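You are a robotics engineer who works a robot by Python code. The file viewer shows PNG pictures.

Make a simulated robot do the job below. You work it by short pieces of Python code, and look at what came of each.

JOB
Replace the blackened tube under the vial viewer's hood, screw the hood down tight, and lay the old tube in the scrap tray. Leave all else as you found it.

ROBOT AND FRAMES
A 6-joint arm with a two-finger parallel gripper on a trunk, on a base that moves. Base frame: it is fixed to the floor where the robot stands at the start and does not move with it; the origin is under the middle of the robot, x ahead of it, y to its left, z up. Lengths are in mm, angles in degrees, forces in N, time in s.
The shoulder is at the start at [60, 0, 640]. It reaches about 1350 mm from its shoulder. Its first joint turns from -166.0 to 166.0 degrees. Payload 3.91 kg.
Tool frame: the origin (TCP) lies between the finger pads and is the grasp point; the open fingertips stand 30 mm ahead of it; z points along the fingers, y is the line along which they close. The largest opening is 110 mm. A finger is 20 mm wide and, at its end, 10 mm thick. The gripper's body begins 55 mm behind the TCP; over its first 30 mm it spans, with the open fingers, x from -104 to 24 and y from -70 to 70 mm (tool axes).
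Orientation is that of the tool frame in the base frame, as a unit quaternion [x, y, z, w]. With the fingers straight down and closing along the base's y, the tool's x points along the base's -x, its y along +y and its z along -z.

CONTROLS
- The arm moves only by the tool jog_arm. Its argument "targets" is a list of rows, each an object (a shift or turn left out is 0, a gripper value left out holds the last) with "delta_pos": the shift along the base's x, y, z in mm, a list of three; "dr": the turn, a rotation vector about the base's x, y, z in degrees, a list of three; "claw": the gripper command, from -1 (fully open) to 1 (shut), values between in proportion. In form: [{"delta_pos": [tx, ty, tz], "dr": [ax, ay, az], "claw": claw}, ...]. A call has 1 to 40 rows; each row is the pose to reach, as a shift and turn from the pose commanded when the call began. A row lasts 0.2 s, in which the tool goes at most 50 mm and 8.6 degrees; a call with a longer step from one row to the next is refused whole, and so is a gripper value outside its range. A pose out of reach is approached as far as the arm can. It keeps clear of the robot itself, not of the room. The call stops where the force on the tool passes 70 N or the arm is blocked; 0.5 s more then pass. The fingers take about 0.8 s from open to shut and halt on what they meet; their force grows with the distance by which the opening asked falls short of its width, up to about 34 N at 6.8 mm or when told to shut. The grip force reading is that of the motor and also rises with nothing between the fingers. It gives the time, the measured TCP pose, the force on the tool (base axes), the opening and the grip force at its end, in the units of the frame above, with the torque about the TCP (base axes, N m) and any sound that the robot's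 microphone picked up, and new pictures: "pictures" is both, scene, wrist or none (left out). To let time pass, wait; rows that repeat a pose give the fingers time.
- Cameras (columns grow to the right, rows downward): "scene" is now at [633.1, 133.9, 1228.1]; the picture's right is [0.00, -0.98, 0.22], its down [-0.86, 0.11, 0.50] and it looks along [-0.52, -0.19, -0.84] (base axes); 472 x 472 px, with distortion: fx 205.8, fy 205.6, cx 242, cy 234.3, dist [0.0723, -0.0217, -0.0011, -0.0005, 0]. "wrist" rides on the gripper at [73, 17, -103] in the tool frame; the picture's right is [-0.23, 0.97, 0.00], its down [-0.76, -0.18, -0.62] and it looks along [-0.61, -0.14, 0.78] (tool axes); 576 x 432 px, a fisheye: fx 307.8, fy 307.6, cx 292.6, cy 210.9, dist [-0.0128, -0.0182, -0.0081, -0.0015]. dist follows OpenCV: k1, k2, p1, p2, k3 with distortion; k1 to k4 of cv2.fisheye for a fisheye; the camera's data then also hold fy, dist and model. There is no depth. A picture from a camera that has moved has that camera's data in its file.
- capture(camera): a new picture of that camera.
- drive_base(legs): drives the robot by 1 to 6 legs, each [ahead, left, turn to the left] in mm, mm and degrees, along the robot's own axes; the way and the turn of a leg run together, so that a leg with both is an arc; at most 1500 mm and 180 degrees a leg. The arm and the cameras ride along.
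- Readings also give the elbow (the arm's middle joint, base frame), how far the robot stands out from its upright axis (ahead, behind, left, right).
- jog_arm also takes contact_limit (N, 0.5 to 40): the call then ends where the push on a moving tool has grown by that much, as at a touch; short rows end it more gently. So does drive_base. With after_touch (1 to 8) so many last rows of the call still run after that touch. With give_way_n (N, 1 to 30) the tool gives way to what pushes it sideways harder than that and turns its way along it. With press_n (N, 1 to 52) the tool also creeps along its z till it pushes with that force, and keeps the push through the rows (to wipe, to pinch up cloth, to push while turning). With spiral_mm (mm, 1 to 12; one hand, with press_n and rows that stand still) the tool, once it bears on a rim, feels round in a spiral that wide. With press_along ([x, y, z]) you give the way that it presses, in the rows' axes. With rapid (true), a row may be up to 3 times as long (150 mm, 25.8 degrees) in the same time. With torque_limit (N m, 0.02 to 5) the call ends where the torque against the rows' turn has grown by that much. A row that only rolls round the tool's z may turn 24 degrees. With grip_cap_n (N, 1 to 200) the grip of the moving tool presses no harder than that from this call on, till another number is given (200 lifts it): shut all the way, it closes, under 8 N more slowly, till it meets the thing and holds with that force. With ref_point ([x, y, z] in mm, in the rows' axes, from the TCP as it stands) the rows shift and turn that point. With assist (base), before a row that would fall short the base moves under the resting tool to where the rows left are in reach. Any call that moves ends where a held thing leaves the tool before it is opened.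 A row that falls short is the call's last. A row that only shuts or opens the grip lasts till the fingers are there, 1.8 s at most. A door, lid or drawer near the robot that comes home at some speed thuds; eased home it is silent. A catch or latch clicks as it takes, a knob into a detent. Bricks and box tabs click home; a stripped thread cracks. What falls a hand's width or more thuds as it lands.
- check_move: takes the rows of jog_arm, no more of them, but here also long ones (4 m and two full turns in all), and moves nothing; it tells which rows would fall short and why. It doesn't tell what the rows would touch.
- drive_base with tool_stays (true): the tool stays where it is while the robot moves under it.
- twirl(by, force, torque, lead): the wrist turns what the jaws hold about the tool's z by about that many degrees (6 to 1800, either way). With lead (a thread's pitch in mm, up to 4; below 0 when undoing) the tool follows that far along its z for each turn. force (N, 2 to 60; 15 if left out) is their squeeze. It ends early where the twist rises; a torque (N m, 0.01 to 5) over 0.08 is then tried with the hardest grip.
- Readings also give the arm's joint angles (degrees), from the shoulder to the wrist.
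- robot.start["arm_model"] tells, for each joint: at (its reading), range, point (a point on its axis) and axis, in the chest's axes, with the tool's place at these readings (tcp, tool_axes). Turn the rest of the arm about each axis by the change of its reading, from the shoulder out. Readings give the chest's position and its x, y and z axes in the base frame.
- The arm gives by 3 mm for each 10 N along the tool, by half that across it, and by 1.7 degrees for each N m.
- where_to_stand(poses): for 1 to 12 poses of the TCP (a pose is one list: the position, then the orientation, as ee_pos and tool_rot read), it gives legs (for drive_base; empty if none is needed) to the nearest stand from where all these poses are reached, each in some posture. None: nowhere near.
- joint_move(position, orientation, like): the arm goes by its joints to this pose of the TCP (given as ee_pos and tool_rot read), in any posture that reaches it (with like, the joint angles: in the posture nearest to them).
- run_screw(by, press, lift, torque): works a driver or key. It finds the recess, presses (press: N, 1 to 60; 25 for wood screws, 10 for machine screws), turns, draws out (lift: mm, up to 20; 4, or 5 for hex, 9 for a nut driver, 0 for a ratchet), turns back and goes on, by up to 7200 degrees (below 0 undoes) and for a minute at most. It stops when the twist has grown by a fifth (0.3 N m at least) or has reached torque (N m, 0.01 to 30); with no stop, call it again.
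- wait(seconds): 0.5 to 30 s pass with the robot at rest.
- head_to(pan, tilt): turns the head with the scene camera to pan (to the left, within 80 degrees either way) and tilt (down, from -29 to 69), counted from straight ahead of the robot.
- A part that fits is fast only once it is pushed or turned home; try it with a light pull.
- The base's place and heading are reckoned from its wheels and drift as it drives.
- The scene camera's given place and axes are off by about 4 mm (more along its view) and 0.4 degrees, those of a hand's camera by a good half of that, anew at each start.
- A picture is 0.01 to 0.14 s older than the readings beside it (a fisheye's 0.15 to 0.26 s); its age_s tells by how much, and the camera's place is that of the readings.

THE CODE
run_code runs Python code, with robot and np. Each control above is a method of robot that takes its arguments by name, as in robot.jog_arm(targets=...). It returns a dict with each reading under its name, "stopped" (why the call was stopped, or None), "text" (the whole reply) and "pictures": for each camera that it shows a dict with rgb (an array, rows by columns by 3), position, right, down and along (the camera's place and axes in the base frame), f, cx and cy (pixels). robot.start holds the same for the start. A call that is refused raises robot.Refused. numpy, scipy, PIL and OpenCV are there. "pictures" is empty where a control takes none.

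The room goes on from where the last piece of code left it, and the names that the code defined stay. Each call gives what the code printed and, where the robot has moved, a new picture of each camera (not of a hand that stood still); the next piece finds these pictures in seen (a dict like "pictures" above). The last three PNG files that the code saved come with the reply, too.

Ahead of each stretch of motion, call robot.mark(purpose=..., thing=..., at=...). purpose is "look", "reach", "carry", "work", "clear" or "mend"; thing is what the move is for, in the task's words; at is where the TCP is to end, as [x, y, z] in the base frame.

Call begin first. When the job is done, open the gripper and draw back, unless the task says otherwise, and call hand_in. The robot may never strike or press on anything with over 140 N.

Request:
begin()

```text
The code runs in /workdir/runs/start0.
time: 0.0
ee_pos: [574.9, 154.6, 1188.3]
tool_rot: [0.0, 1.0, 0.0, -0.001]
wrist_force: [-0.3, 0.0, 0.3]
wrist_torque: [-0.02, 0.01, 0.0]
finger_gap: 109.7
grasp_force: 0.1
joint angles: [-16.7, -3.7, 0.0, 81.7, 0.0, 102.0, 16.7]
elbow: [68.2, 3.0, 1234.2]
robot x, y, heading: [-5.0, 0.6, 0.0]
stands out: [683.0, 305.0, 305.0, 305.0]
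chest position: [61.3, -0.2, 638.9]
chest axes: [[1.0, 0.0, -0.0026], [0.0, 1.0, -0.0005], [0.0026, 0.0005, 1.0]]
head pan, tilt: [-12.6, 31.1]
at 0 s; pictures: scene, wrist
```

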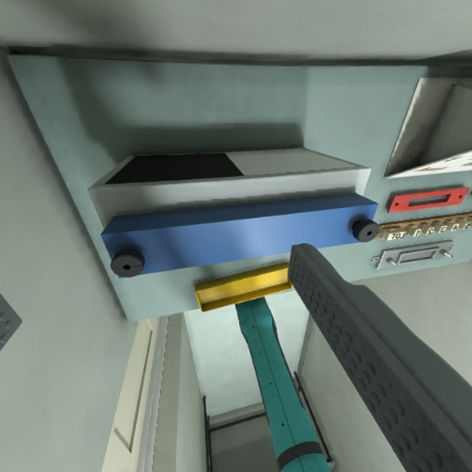

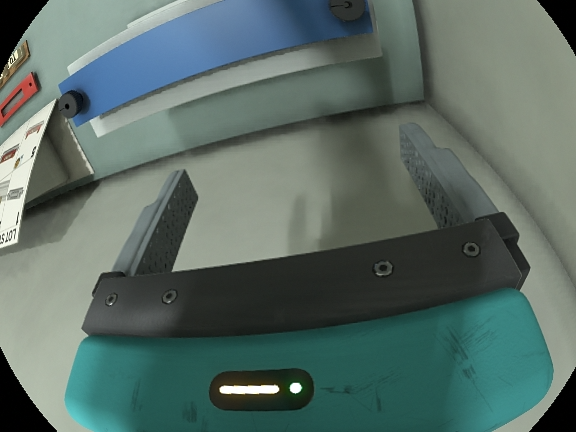

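```python
import json
s=robot.start
for k,v in s.items():
    if k not in('pictures','text'): print(k,v)
for c,p in s['pictures'].items():
    print(c,{k:v for k,v in p.items() if k!='rgb'})
from PIL import Image
for c,p in s['pictures'].items():
    im=Image.fromarray(p['rgb']); im.resize((im.width*3,im.height*3),Image.LANCZOS).save(c+'.png')
print([m for m in dir(robot) if not m.startswith('_')])
```

```text
stopped None
time 0.0
ee_pos [574.9, 154.6, 1188.3]
tool_rot [0.0, 1.0, 0.0, -0.001]
wrist_force [-0.3, 0.0, 0.3]
wrist_torque [-0.02, 0.01, 0.0]
finger_gap 109.7
grasp_force 0.1
joint angles [-16.7, -3.7, 0.0, 81.7, 0.0, 102.0, 16.7]
elbow [68.2, 3.0, 1234.2]
robot x, y, heading [-5.0, 0.6, 0.0]
stands out [683.0, 305.0, 305.0, 305.0]
chest position [61.3, -0.2, 638.9]
chest axes [[1.0, 0.0, -0.0026], [0.0, 1.0, -0.0005], [0.0026, 0.0005, 1.0]]
head pan, tilt [-12.6, 31.1]
arm_model {'at': [-16.7, -3.75, 0.0, 81.68, -0.03, 101.97, 16.7], 'range': [[-164.0, 164.0], [-84.0, 118.0], [0.0, 0.0], [2.0, 147.0], [-164.0, 164.0], [-115.0, 115.0], [-172.0, 172.0]], 'point': [[-1.3, -0.2, -149.3], [-1.6, -0.3, 0.7], [-13.2, -3.7, 178.1], [3.9, 1.5, 595.2], [158.5, 47.9, 677.5], [506.8, 152.5, 756.2], [507.1, 152.5, 686.2]], 'axis': [[0.0026, 0.0005, -1.0], [-0.2874, 0.9578, -0.0003], [0.0, 0.0, 0.0], [-0.2874, 0.9578, -0.0003], [0.9361, 0.2809, 0.2115], [-0.2873, 0.9578, -0.0007], [0.0042, 0.0005, -1.0]], 'slides': [False, False, False, False, False, False, False], 'tcp': [507.7, 152.6, 551.2], 'tool_axes': [[-1.0, 0.0001, -0.0042], [0.0001, 1.0, 0.0005], [0.0042, 0.0005, -1.0]]}
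scene {'position': array([ 633.1,  133.9, 1228.1]), 'right': array([ 1.000e-04, -9.757e-01,  2.190e-01]), 'down': array([-0.8561,  0.1131,  0.5042]), 'along': array([-0.5168, -0.1876, -0.8353]), 'f': 205.8, 'cx': 242.0, 'cy': 234.3, 'fy': 205.6, 'dist': array([ 0.0723, -0.0217, -0.0011, -0.0005,  0.    ]), 'model': 'radial', 'age_s': 0.044}
wrist {'position': array([ 500.8,  172.3, 1289. ]), 'right': array([ 0.2277,  0.9737, -0.001 ]), 'down': array([ 0.7617, -0.1775,  0.6231]), 'along': array([ 0.6066, -0.1426, -0.7822]), 'f': 307.8, 'cx': 292.6, 'cy': 210.9, 'fy': 307.6, 'dist': array([-0.0128, -0.0182, -0.0081, -0.0015]), 'model': 'fisheye', 'age_s': 0.181}
['Refused', 'start']
at 0 s; pictures: scene.png, wrist.png
```

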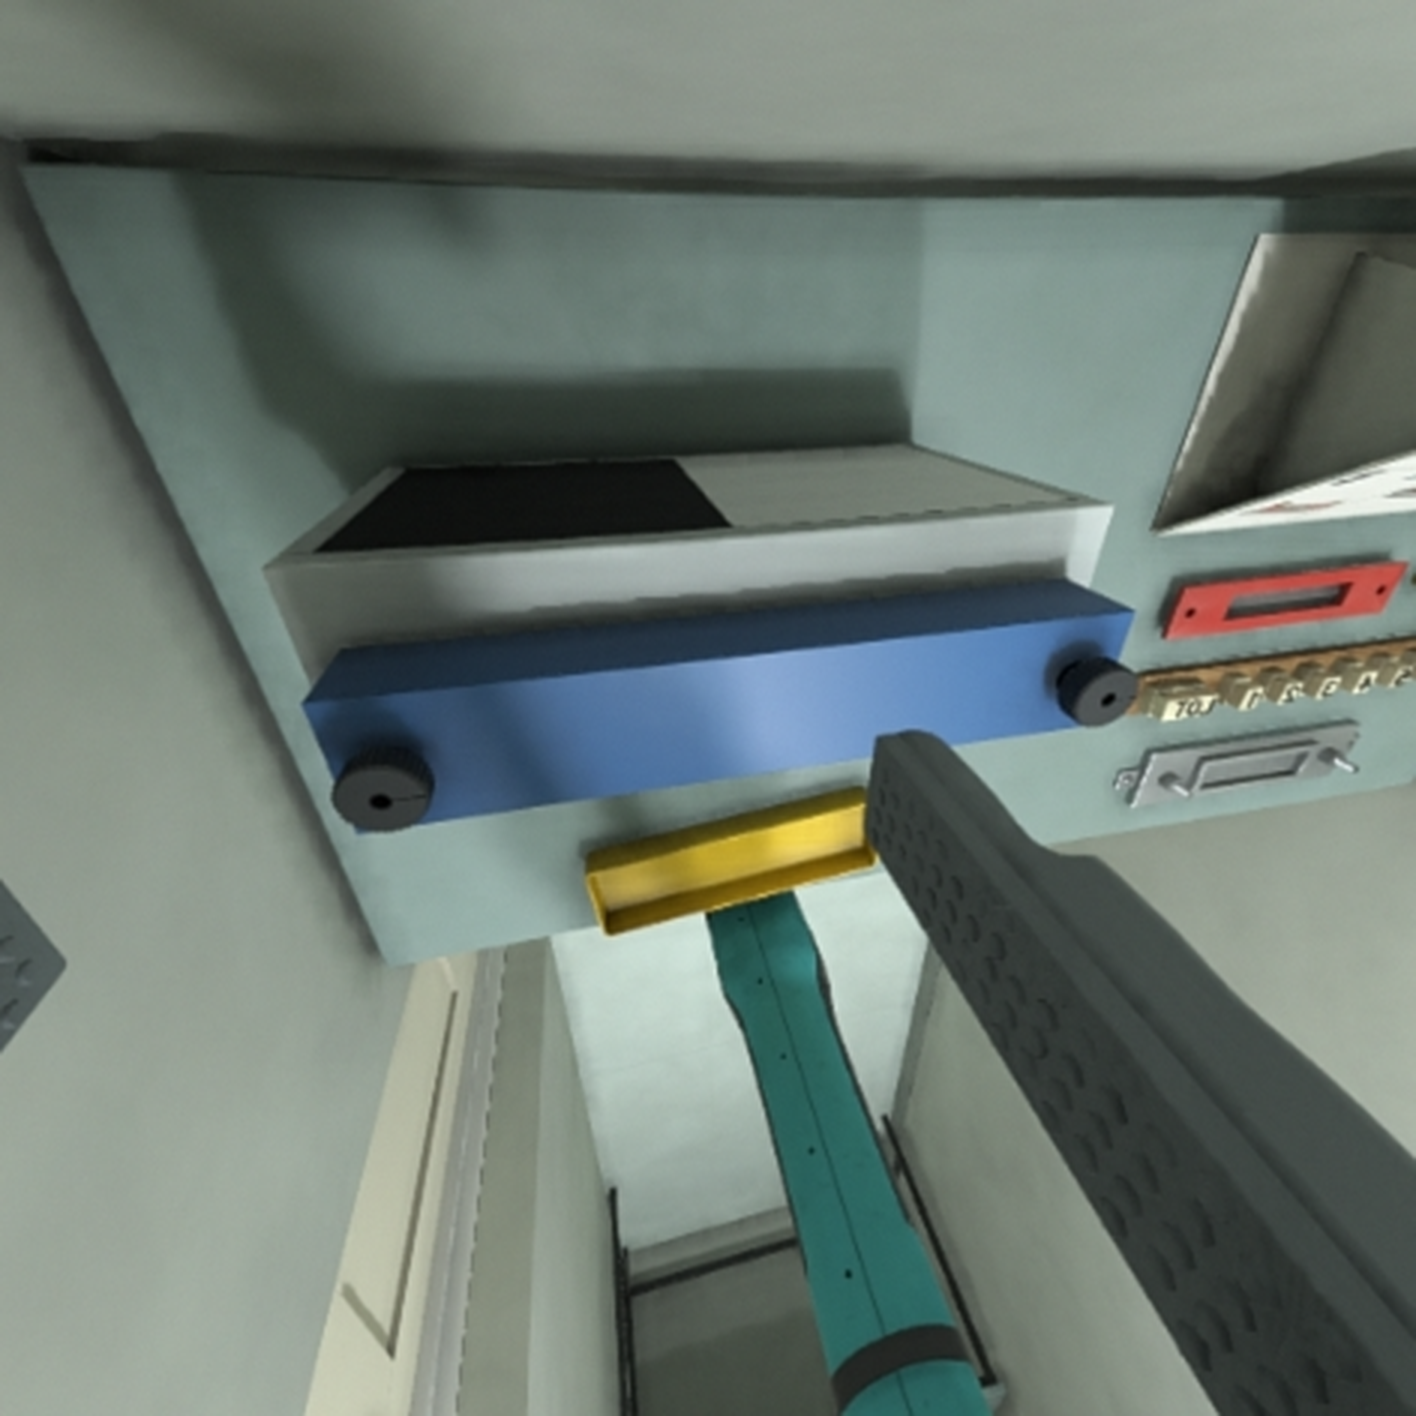

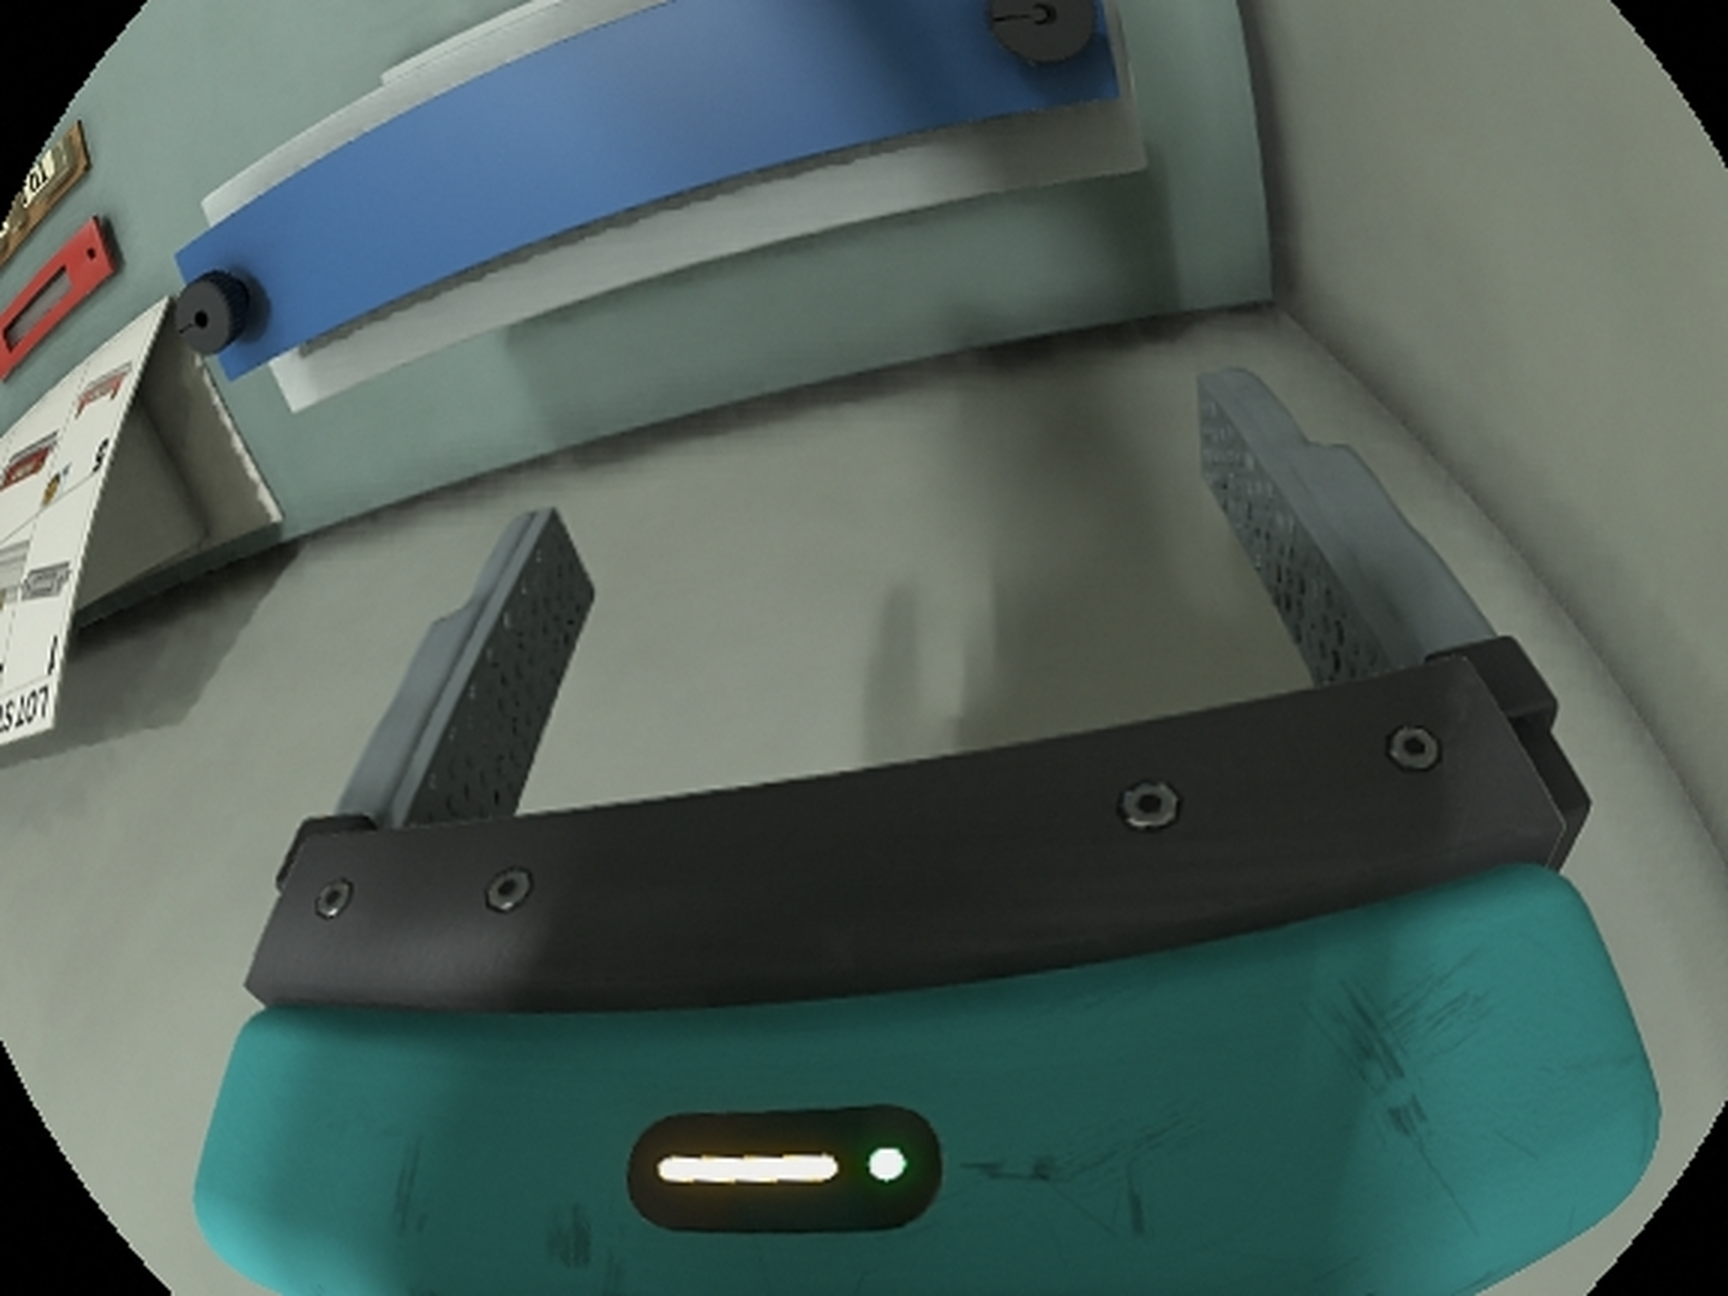

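```python
import cv2
from scipy.spatial.transform import Rotation as Rot
from PIL import Image, ImageDraw
np.set_printoptions(precision=1,suppress=True,linewidth=160)
def Kmat(p): return np.array([[p['f'],0,p['cx']],[0,p.get('fy',p['f']),p['cy']],[0,0,1.]])
def Rcam(p):
    M=np.array([p['right'],p['down'],p['along']],float).T
    u,_,vt=np.linalg.svd(M); return u@vt
def ray(p,u,v):
    pt=np.array([[[u,v]]],float)
    if p['model']=='fisheye': n=cv2.fisheye.undistortPoints(pt,Kmat(p),np.array(p['dist'],float))[0,0]
    else: n=cv2.undistortPointsIter(pt,Kmat(p),np.array(p['dist'],float),None,None,(3,100,1e-9))[0,0]
    d=Rcam(p)@np.array([n[0],n[1],1.]); return np.array(p['position'],float),d/np.linalg.norm(d)
def proj(p,X):
    X=np.atleast_2d(np.array(X,float)); c=(X-p['position'])@Rcam(p)
    if p['model']=='fisheye':
        r=np.hypot(c[:,0],c[:,1]); th=np.arctan2(r,c[:,2]); k=p['dist']
        td=th*(1+k[0]*th**2+k[1]*th**4+k[2]*th**6+k[3]*th**8); s=td/np.maximum(r,1e-9)
        o=np.c_[p['f']*c[:,0]*s+p['cx'],p['fy']*c[:,1]*s+p['cy']]; o[th>1.25]=-1e4; return o
    x=c[:,0]/c[:,2];y=c[:,1]/c[:,2];k1,k2,p1,p2,k3=p['dist'];r2=x*x+y*y;g=1+k1*r2+k2*r2**2+k3*r2**3
    o=np.c_[p['f']*(x*g+2*p1*x*y+p2*(r2+2*x*x))+p['cx'],p['fy']*(y*g+p1*(r2+2*y*y)+2*p2*x*y)+p['cy']]
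    o[(c[:,2]<=0)|(r2>3.5)]=-1e4; return o
def tri(*obs):
    A=np.zeros((3,3));b=np.zeros(3);rs=[ray(*o) for o in obs]
    for o,d in rs:
        M=np.eye(3)-np.outer(d,d);A+=M;b+=M@o
    X=np.linalg.solve(A,b); return X,[round(float(np.linalg.norm(np.cross(X-o,d))),1) for o,d in rs]
def onz(p,u,v,z):
    o,d=ray(p,u,v); return o+d*(z-o[2])/d[2]
def up(u,v,k=3): return ((u+.5)/k-.5,(v+.5)/k-.5)
def big(p,name,k=3):
    im=Image.fromarray(p['rgb']); im.resize((im.width*k,im.height*k),Image.LANCZOS).save(name)
def ortho(p,z,x0,x1,y0,y1,res=1.,name=None,grid=50):
    xs=np.arange(x1,x0,-res);ys=np.arange(y1,y0,-res)
    Y,X=np.meshgrid(ys,xs);uv=proj(p,np.c_[X.ravel(),Y.ravel(),np.full(X.size,z)]).astype(np.float32)
    im=cv2.remap(p['rgb'],uv[:,0].reshape(X.shape),uv[:,1].reshape(X.shape),cv2.INTER_CUBIC)
    I=Image.fromarray(im);d=ImageDraw.Draw(I)
    if grid:
      for x in np.arange(np.ceil(x0/grid)*grid,x1,grid):
        d.text((0,(x1-x)/res),str(int(x)),fill=(255,0,0))
        for y in np.arange(np.ceil(y0/grid)*grid,y1,grid):
            a,b=(y1-y)/res,(x1-x)/res; d.line([a-3,b,a+3,b],fill=(255,0,0));d.line([a,b-3,a,b+3],fill=(255,0,0))
      for y in np.arange(np.ceil(y0/grid)*grid,y1,grid): d.text(((y1-y)/res,0),str(int(y)),fill=(255,0,0))
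    if name: I.save(name)
    return I
S0=s['pictures']['scene'];W0=s['pictures']['wrist']
for n,a,b in [('knobL',(380,800),(1045,13)),('knobR',(1108,700),(201,320)),('hood far L',(305,704),(1119,96)),('hood far R',(1134,611),(231,381)),('top far L',(265,568),(1146,167)),('top far R',(1112,505),(295,412)),('bench cornerL',(24,166),(1271,300)),('card',(1155,530),(170,297)),('card2',(1260,235),(281,520)),('red',(1166,638),(97,217))]:
    print(n,*tri((S0,*up(*a)),(W0,*up(*b))))
```

```text
knobL [ 505.6  209.1 1054.4] [2.7, 2.7]
knobR [ 508.9  -53.1 1055.9] [1.7, 1.7]
hood far L [ 532.   227.5 1035.4] [3.0, 3.0]
hood far R [ 535.9  -70.6 1036.5] [1.8, 1.8]
top far L [562.3 242.3 993.1] [3.0, 3.0]
top far R [566.  -83.8 995.8] [1.6, 1.6]
bench cornerL [686.3 352.4 810.1] [2.9, 2.9]
card [ 489.5 -307.9  809.4] [1.1, 1.1]
card2 [ 672.8 -295.3  818.6] [0.1, 0.1]
red [ 402.9 -332.2  831.1] [3.2, 3.2]
at 0 s; pictures: none, as the robot has not moved
```

```python
robot.mark(purpose="look",thing="new tube and bench",at=[574.9,154.6,1188.3])
r=robot.head_to(pan=-45,tilt=22)
print(r['text'])
S1=r['pictures']['scene'];print({k:v for k,v in S1.items() if k!='rgb'})
big(S1,'scene.png')
```

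```text
time: 1.4
ee_pos: [575.1, 154.2, 1188.1]
tool_rot: [0.0, 1.0, -0.001, -0.001]
wrist_force: [0.2, 0.4, 0.6]
wrist_torque: [-0.01, 0.03, 0.02]
finger_gap: 109.7
grasp_force: 0.2
joint angles: [-16.7, -3.7, 0.0, 81.7, 0.0, 102.0, 16.7]
elbow: [68.2, 3.0, 1234.2]
robot x, y, heading: [-5.0, 0.6, 0.0]
stands out: [689.0, 305.0, 305.0, 305.0]
chest position: [61.3, -0.2, 638.9]
chest axes: [[1.0, 0.0, -0.0026], [0.0, 1.0, -0.0005], [0.0026, 0.0005, 1.0]]
head pan, tilt: [-45.0, 22.0]
{'position': array([ 648.1,   87. , 1250.3]), 'right': array([ 0. , -0.7,  0.7]), 'down': array([-0.9,  0.3,  0.3]), 'along': array([-0.4, -0.7, -0.7]), 'f': 205.8, 'cx': 242.0, 'cy': 234.3, 'fy': 205.6, 'dist': array([ 0.1, -0. , -0. , -0. ,  0. ]), 'model': 'radial', 'age_s': 0.024}
at 1 s; pictures: scene, wrist, scene.png
```

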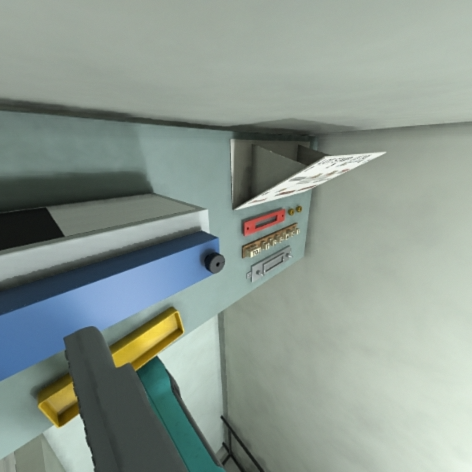

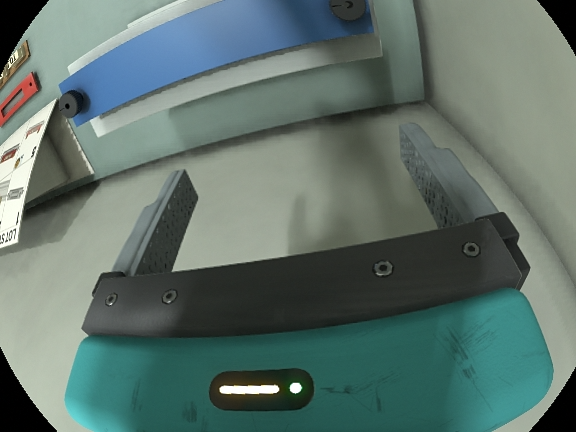

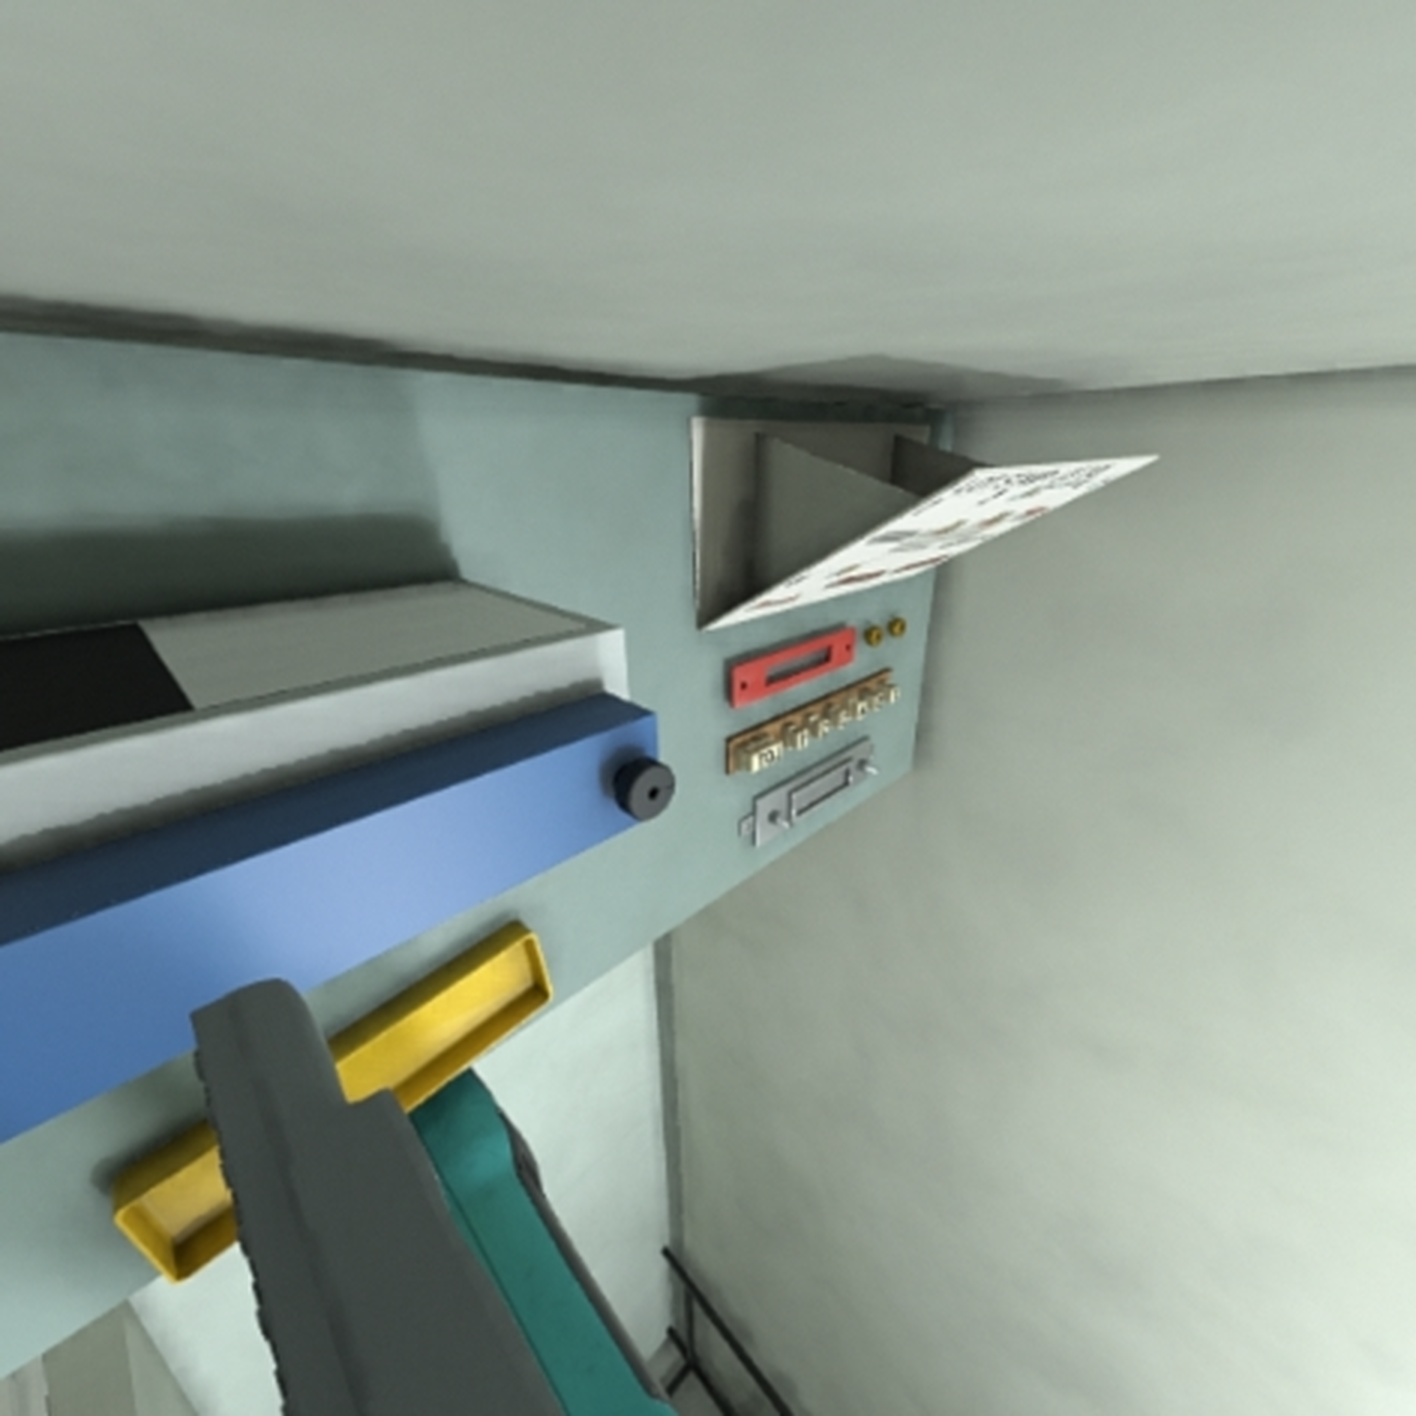

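```python
from scipy.interpolate import PchipInterpolator
R0=Rot.from_quat([0,1,0,0])
def yawR(a): return Rot.from_euler('z',a,degrees=True)*R0
st={'p':np.array(s['ee_pos'],float),'R':Rot.from_quat(s['tool_rot']),'claw':-1.,'r':r}
def g2c(g): return float(np.clip(1-2*g/110.,-1,1))
def brief(r):
    e=(Rot.from_quat(r['tool_rot'])*R0.inv()).as_euler('xyz',degrees=True)
    print('t',r['time'],'pos',r['ee_pos'],'rpy',e,'F',r['wrist_force'],'T',r['wrist_torque'],'gap',r['finger_gap'],'gf',r['grasp_force'],'J',r['joint angles'],'STOP',r['stopped'])
    known={'time','ee_pos','tool_rot','wrist_force','wrist_torque','finger_gap','grasp_force','joint angles','elbow','robot x, y, heading','stands out','chest position','chest axes','head pan, tilt','stopped','text','pictures'}
    for k in r:
        if k not in known: print('   ',k,':',r[k])
def sync(r):
    st['p']=np.array(r['ee_pos'],float);st['R']=Rot.from_quat(r['tool_rot']);st['r']=r
def plan(pts,R=None,gap=None,v=42.,w=8.,blend=25.,rotspan=(0,1),clawspan=(0,1),rv=None):
    P=[st['p']]+[np.array(p,float) for p in pts]
    path=[P[0]]
    for i in range(1,len(P)-1):
        a,b,c=P[i-1],P[i],P[i+1];la,lc=np.linalg.norm(a-b),np.linalg.norm(c-b)
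        bl=blend[i-1] if np.ndim(blend) else blend
        A=b+(a-b)/la*min(bl,la*(.5 if i>1 else .9));C=b+(c-b)/lc*min(bl,lc*(.5 if i<len(P)-2 else .9))
        for t in np.linspace(0,1,15): path.append((1-t)**2*A+2*t*(1-t)*b+t*t*C)
    path.append(P[-1]);path=np.array(path)
    L=np.r_[0,np.cumsum(np.linalg.norm(np.diff(path,axis=0),axis=1))]+np.arange(len(path))*1e-9
    if rv is None: rv=np.zeros(3) if R is None else np.degrees((R*st['R'].inv()).as_rotvec())
    rv=np.array(rv,float)
    c0=st['claw'];c1=c0 if gap is None else g2c(gap)
    for n in range(1,200):
        t=(np.arange(n)+.5);vel=np.minimum(1,np.minimum(t/2.,(n-t)/2.5));f=np.cumsum(vel)/vel.sum()
        fr=np.clip((f-rotspan[0])/(rotspan[1]-rotspan[0]),0,1);fc=np.clip((f-clawspan[0])/(clawspan[1]-clawspan[0]),0,1)
        if np.diff(np.r_[0,f]).max()*L[-1]<=v and np.diff(np.r_[0,fr]).max()*np.linalg.norm(rv)<=w: break
    rows=[{'delta_pos':[float(np.interp(a*L[-1],L,path[:,k])-P[0][k]) for k in range(3)],'dr':(rv*b).tolist(),'claw':float(c0+(c1-c0)*c)} for a,b,c in zip(f,fr,fc)]
    return rows
def run(rows,**kw):
    r=robot.jog_arm(targets=rows,**kw)
    if r['stopped']: sync(r)
    else:
        st['p']=st['p']+np.array(rows[-1].get('delta_pos',[0,0,0]));st['R']=Rot.from_rotvec(np.radians(rows[-1].get('dr',[0,0,0])))*st['R'];st['r']=r
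    for q in rows:
        if 'claw' in q: st['claw']=q['claw']
    brief(r);return r
def go(pts,R=None,gap=None,v=42.,w=8.,blend=25.,rotspan=(0,1),clawspan=(0,1),rv=None,**kw):
    return run(plan(pts,R,gap,v,w,blend,rotspan,clawspan,rv),**kw)
def shot(n=1,save=True):
    out=[]
    for c in('scene','wrist'):
        ps=[robot.capture(camera=c)['pictures'][c] for i in range(n)]
        p=dict(ps[-1]);p['rgb']=np.mean([q['rgb'] for q in ps],axis=0).round().astype(np.uint8);out.append(p)
        if save: big(p,c+'.png')
    return out
robot.mark(purpose="look",thing="vial viewer's front and new tube",at=[340,50,1160])
r=robot.head_to(pan=0,tilt=20)
r=go([[340,50,1160]],R=R0)
S2,W2=shot()
print(S2['position'],W2['position'])
```

```text
t 5.6 pos [337.8, 48.1, 1160.3] rpy [0.  0.1 0. ] F [0.6, 0.6, 0.3] T [0.0, -0.01, -0.03] gap 109.7 gf 0.1 J [-9.9, -27.9, 0.0, 103.6, 0.0, 104.3, 9.9] STOP None
    joints allow a turn about the tool's z of : [140.0, -160.0]
[ 416.    48.6 1194.9] [ 266.4   65.8 1261.8]
at 6 s; pictures: scene, wrist, scene.png, wrist.png
```

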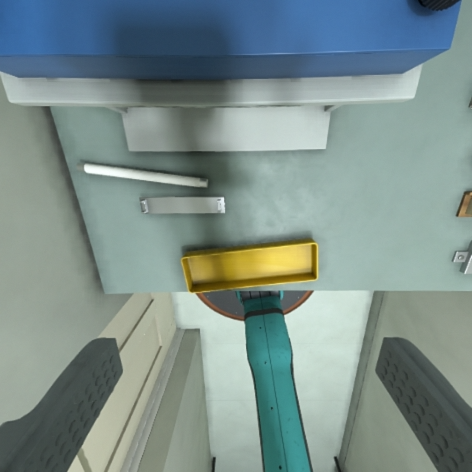

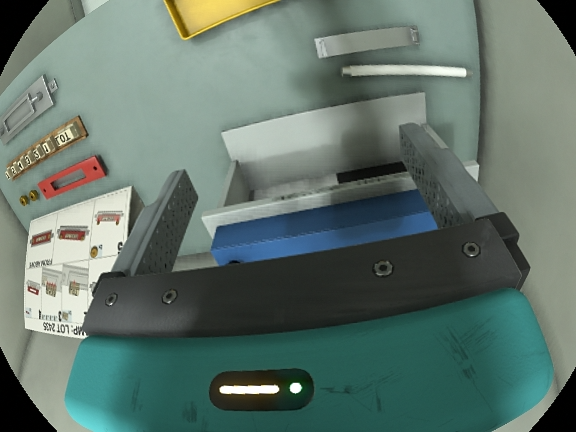

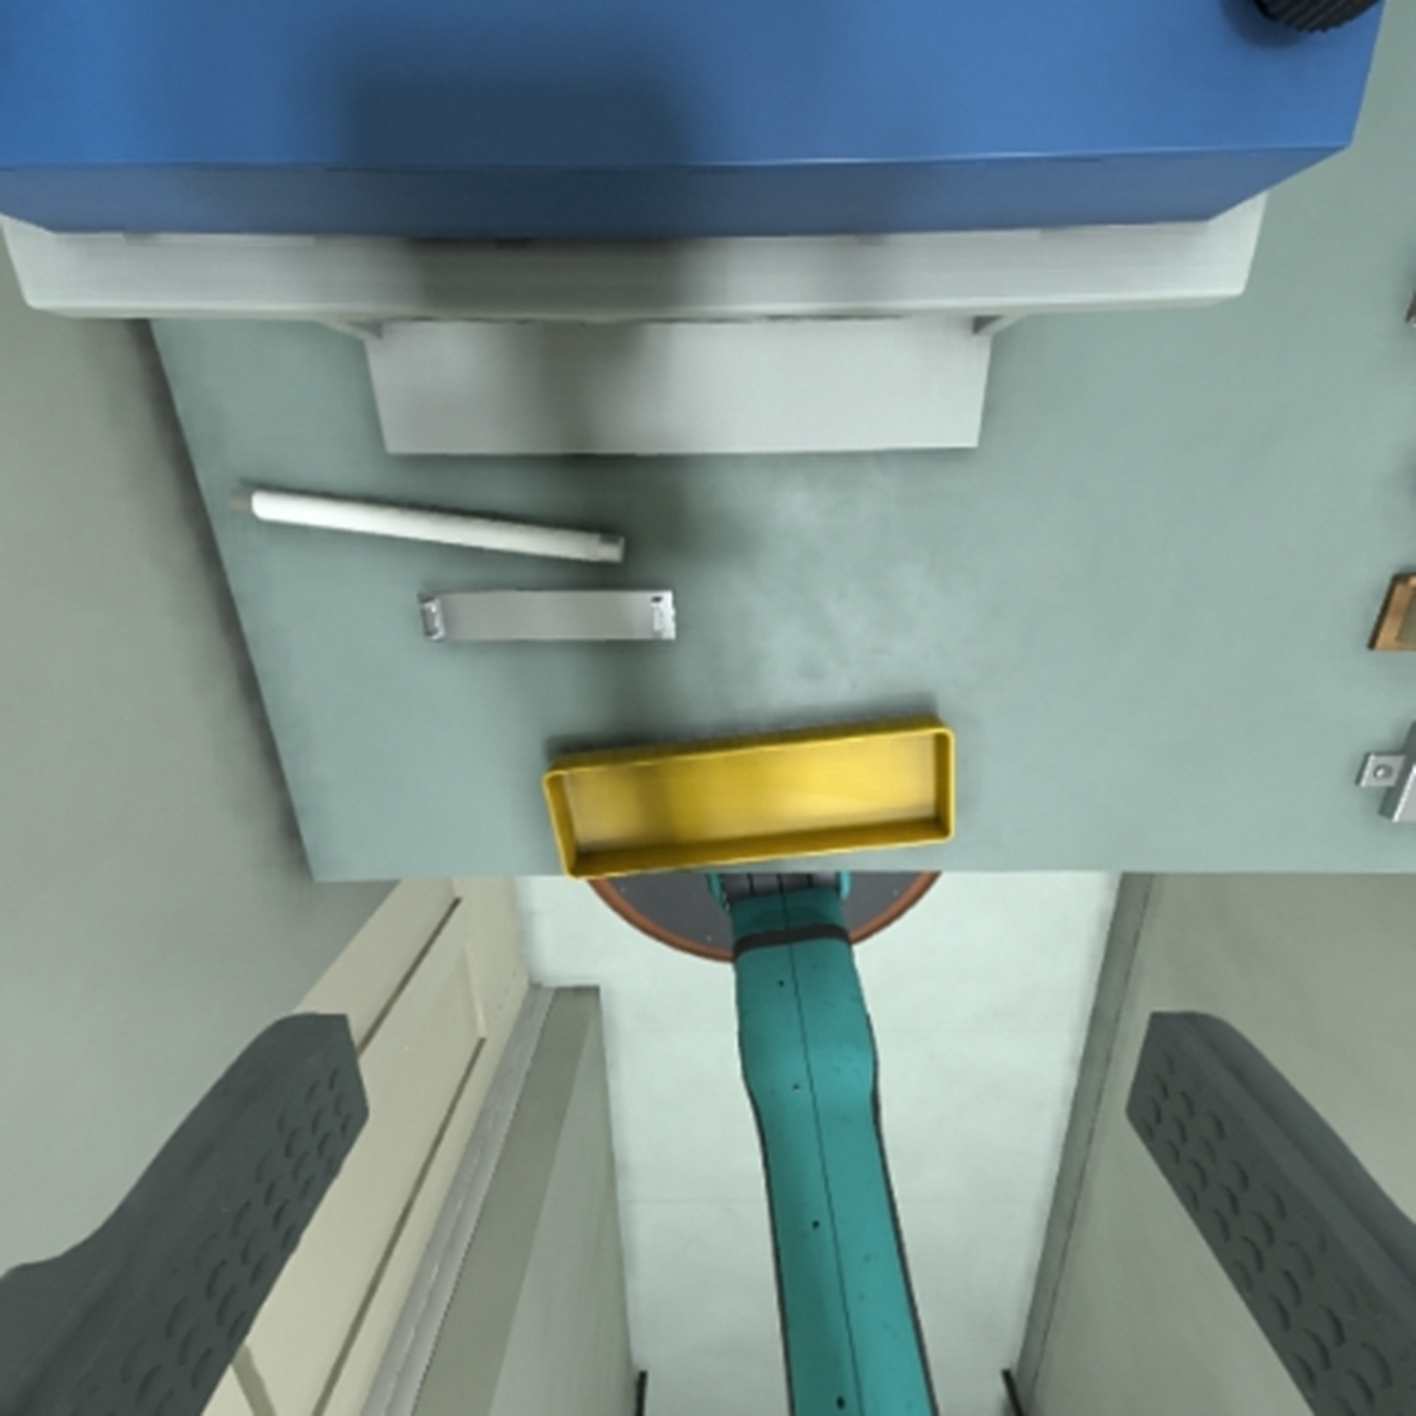

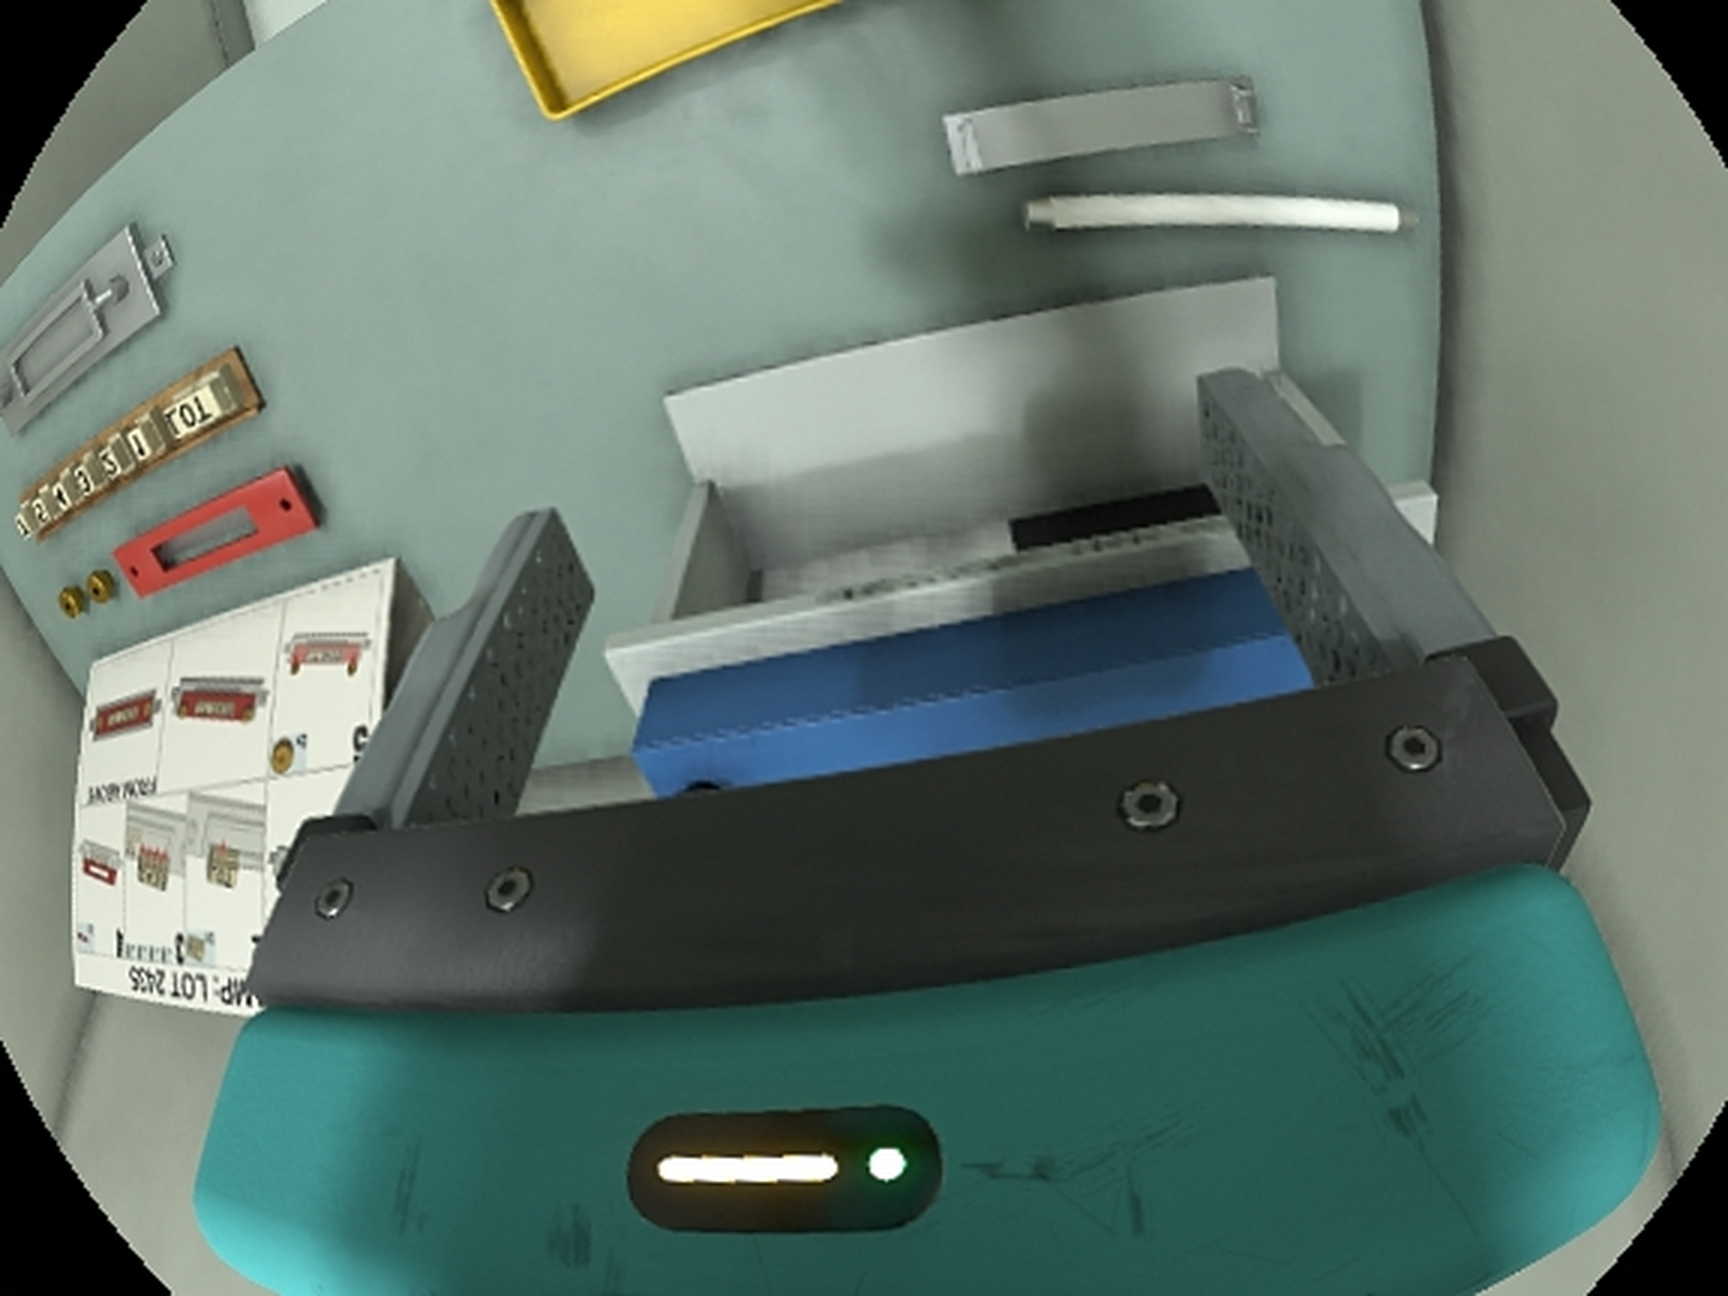

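```python
print(r['text'])
S2,W2=shot(6,False)
for n,a,b in [('tube L glass end',(255,503),(1398,217)),('tube R glass end',(598,547),(1053,214)),('tube R end',(624,550),(1026,215)),('tube L end',(233,499),(1418,219)),('rest R near',(676,639),(942,117)),('rest R far',(674,591),(957,175)),('base L',(387,453),(1274,277)),('base R',(978,446),(666,396)),('tray far R',(953,727),(553,118)),('hood near R top',(1351,146),(633,752)),('hood near R bot',(1210,220),(651,682)),('top near R',(1247,291),(607,651)),('top near L',(25,303),(1437,493)),('wood',(1370,648),(238,348))]:
    print(n,*tri((S2,*up(*a)),(W2,*up(*b))))
ortho(S2,810,80,520,-420,400,0.6,'o1.png');ortho(W2,810,80,720,-620,400,0.7,'o2.png')
def crop(p,u0,v0,u1,v1,k,name=None):
    I=Image.fromarray(p['rgb'][v0:v1,u0:u1]).resize(((u1-u0)*k,(v1-v0)*k),Image.BICUBIC)
    d=ImageDraw.Draw(I)
    for u in range((u0//10+1)*10,u1,10): d.line([(u-u0+.5)*k,0,(u-u0+.5)*k,6],fill=(255,0,0));d.text(((u-u0+.5)*k+2,6),str(u),fill=(255,0,0))
    for v in range((v0//10+1)*10,v1,10): d.line([0,(v-v0+.5)*k,6,(v-v0+.5)*k],fill=(255,0,0));d.text((8,(v-v0+.5)*k-4),str(v),fill=(255,0,0))
    if name: I.save(name)
    return I
crop(W2,300,10,490,100,8,'c.png')
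```

```text
time: 5.6
ee_pos: [337.8, 48.1, 1160.3]
tool_rot: [0.0, 1.0, 0.0, -0.001]
wrist_force: [0.6, 0.6, 0.3]
wrist_torque: [0.0, -0.01, -0.03]
finger_gap: 109.7
grasp_force: 0.1
joint angles: [-9.9, -27.9, 0.0, 103.6, 0.0, 104.3, 9.9]
elbow: [-173.9, -38.4, 1188.3]
joints allow a turn about the tool's z of: [140.0, -160.0]
robot x, y, heading: [-5.0, 0.6, 0.0]
stands out: [455.0, 305.0, 305.0, 305.0]
chest position: [60.3, 0.0, 638.7]
chest axes: [[1.0, 0.0, -0.0006], [0.0, 1.0, 0.0001], [0.0006, -0.0001, 1.0]]
head pan, tilt: [0.0, 20.1]
tube L glass end [397.9 317.3 813.8] [1.3, 1.3]
tube R glass end [376.4 125.4 816.6] [0.9, 0.9]
tube R end [374.8 111.4 815.5] [1.9, 1.9]
tube L end [399.9 331.2 811.5] [2.1, 2.1]
rest R near [319.2  82.2 810.6] [1.6, 1.6]
rest R far [349.6  82.8 810. ] [1.9, 1.9]
base L [425.5 237.8 816.2] [1.3, 1.3]
base R [429.8 -91.3 811.4] [1.9, 1.9]
tray far R [266.4 -92.6 829.7] [2.3, 2.3]
hood near R top [ 474.7  -74.6 1035. ] [0.7, 0.7]
hood near R bot [474.7 -74.9 996. ] [0.4, 0.4]
top near R [459.5 -89.8 992.3] [1.8, 1.8]
top near L [457.3 240.9 988.9] [0.8, 0.8]
wood [ 310.3 -347.5  808.5] [0.8, 0.8]
at 6 s; pictures: o1.png, o2.png, c.png
```

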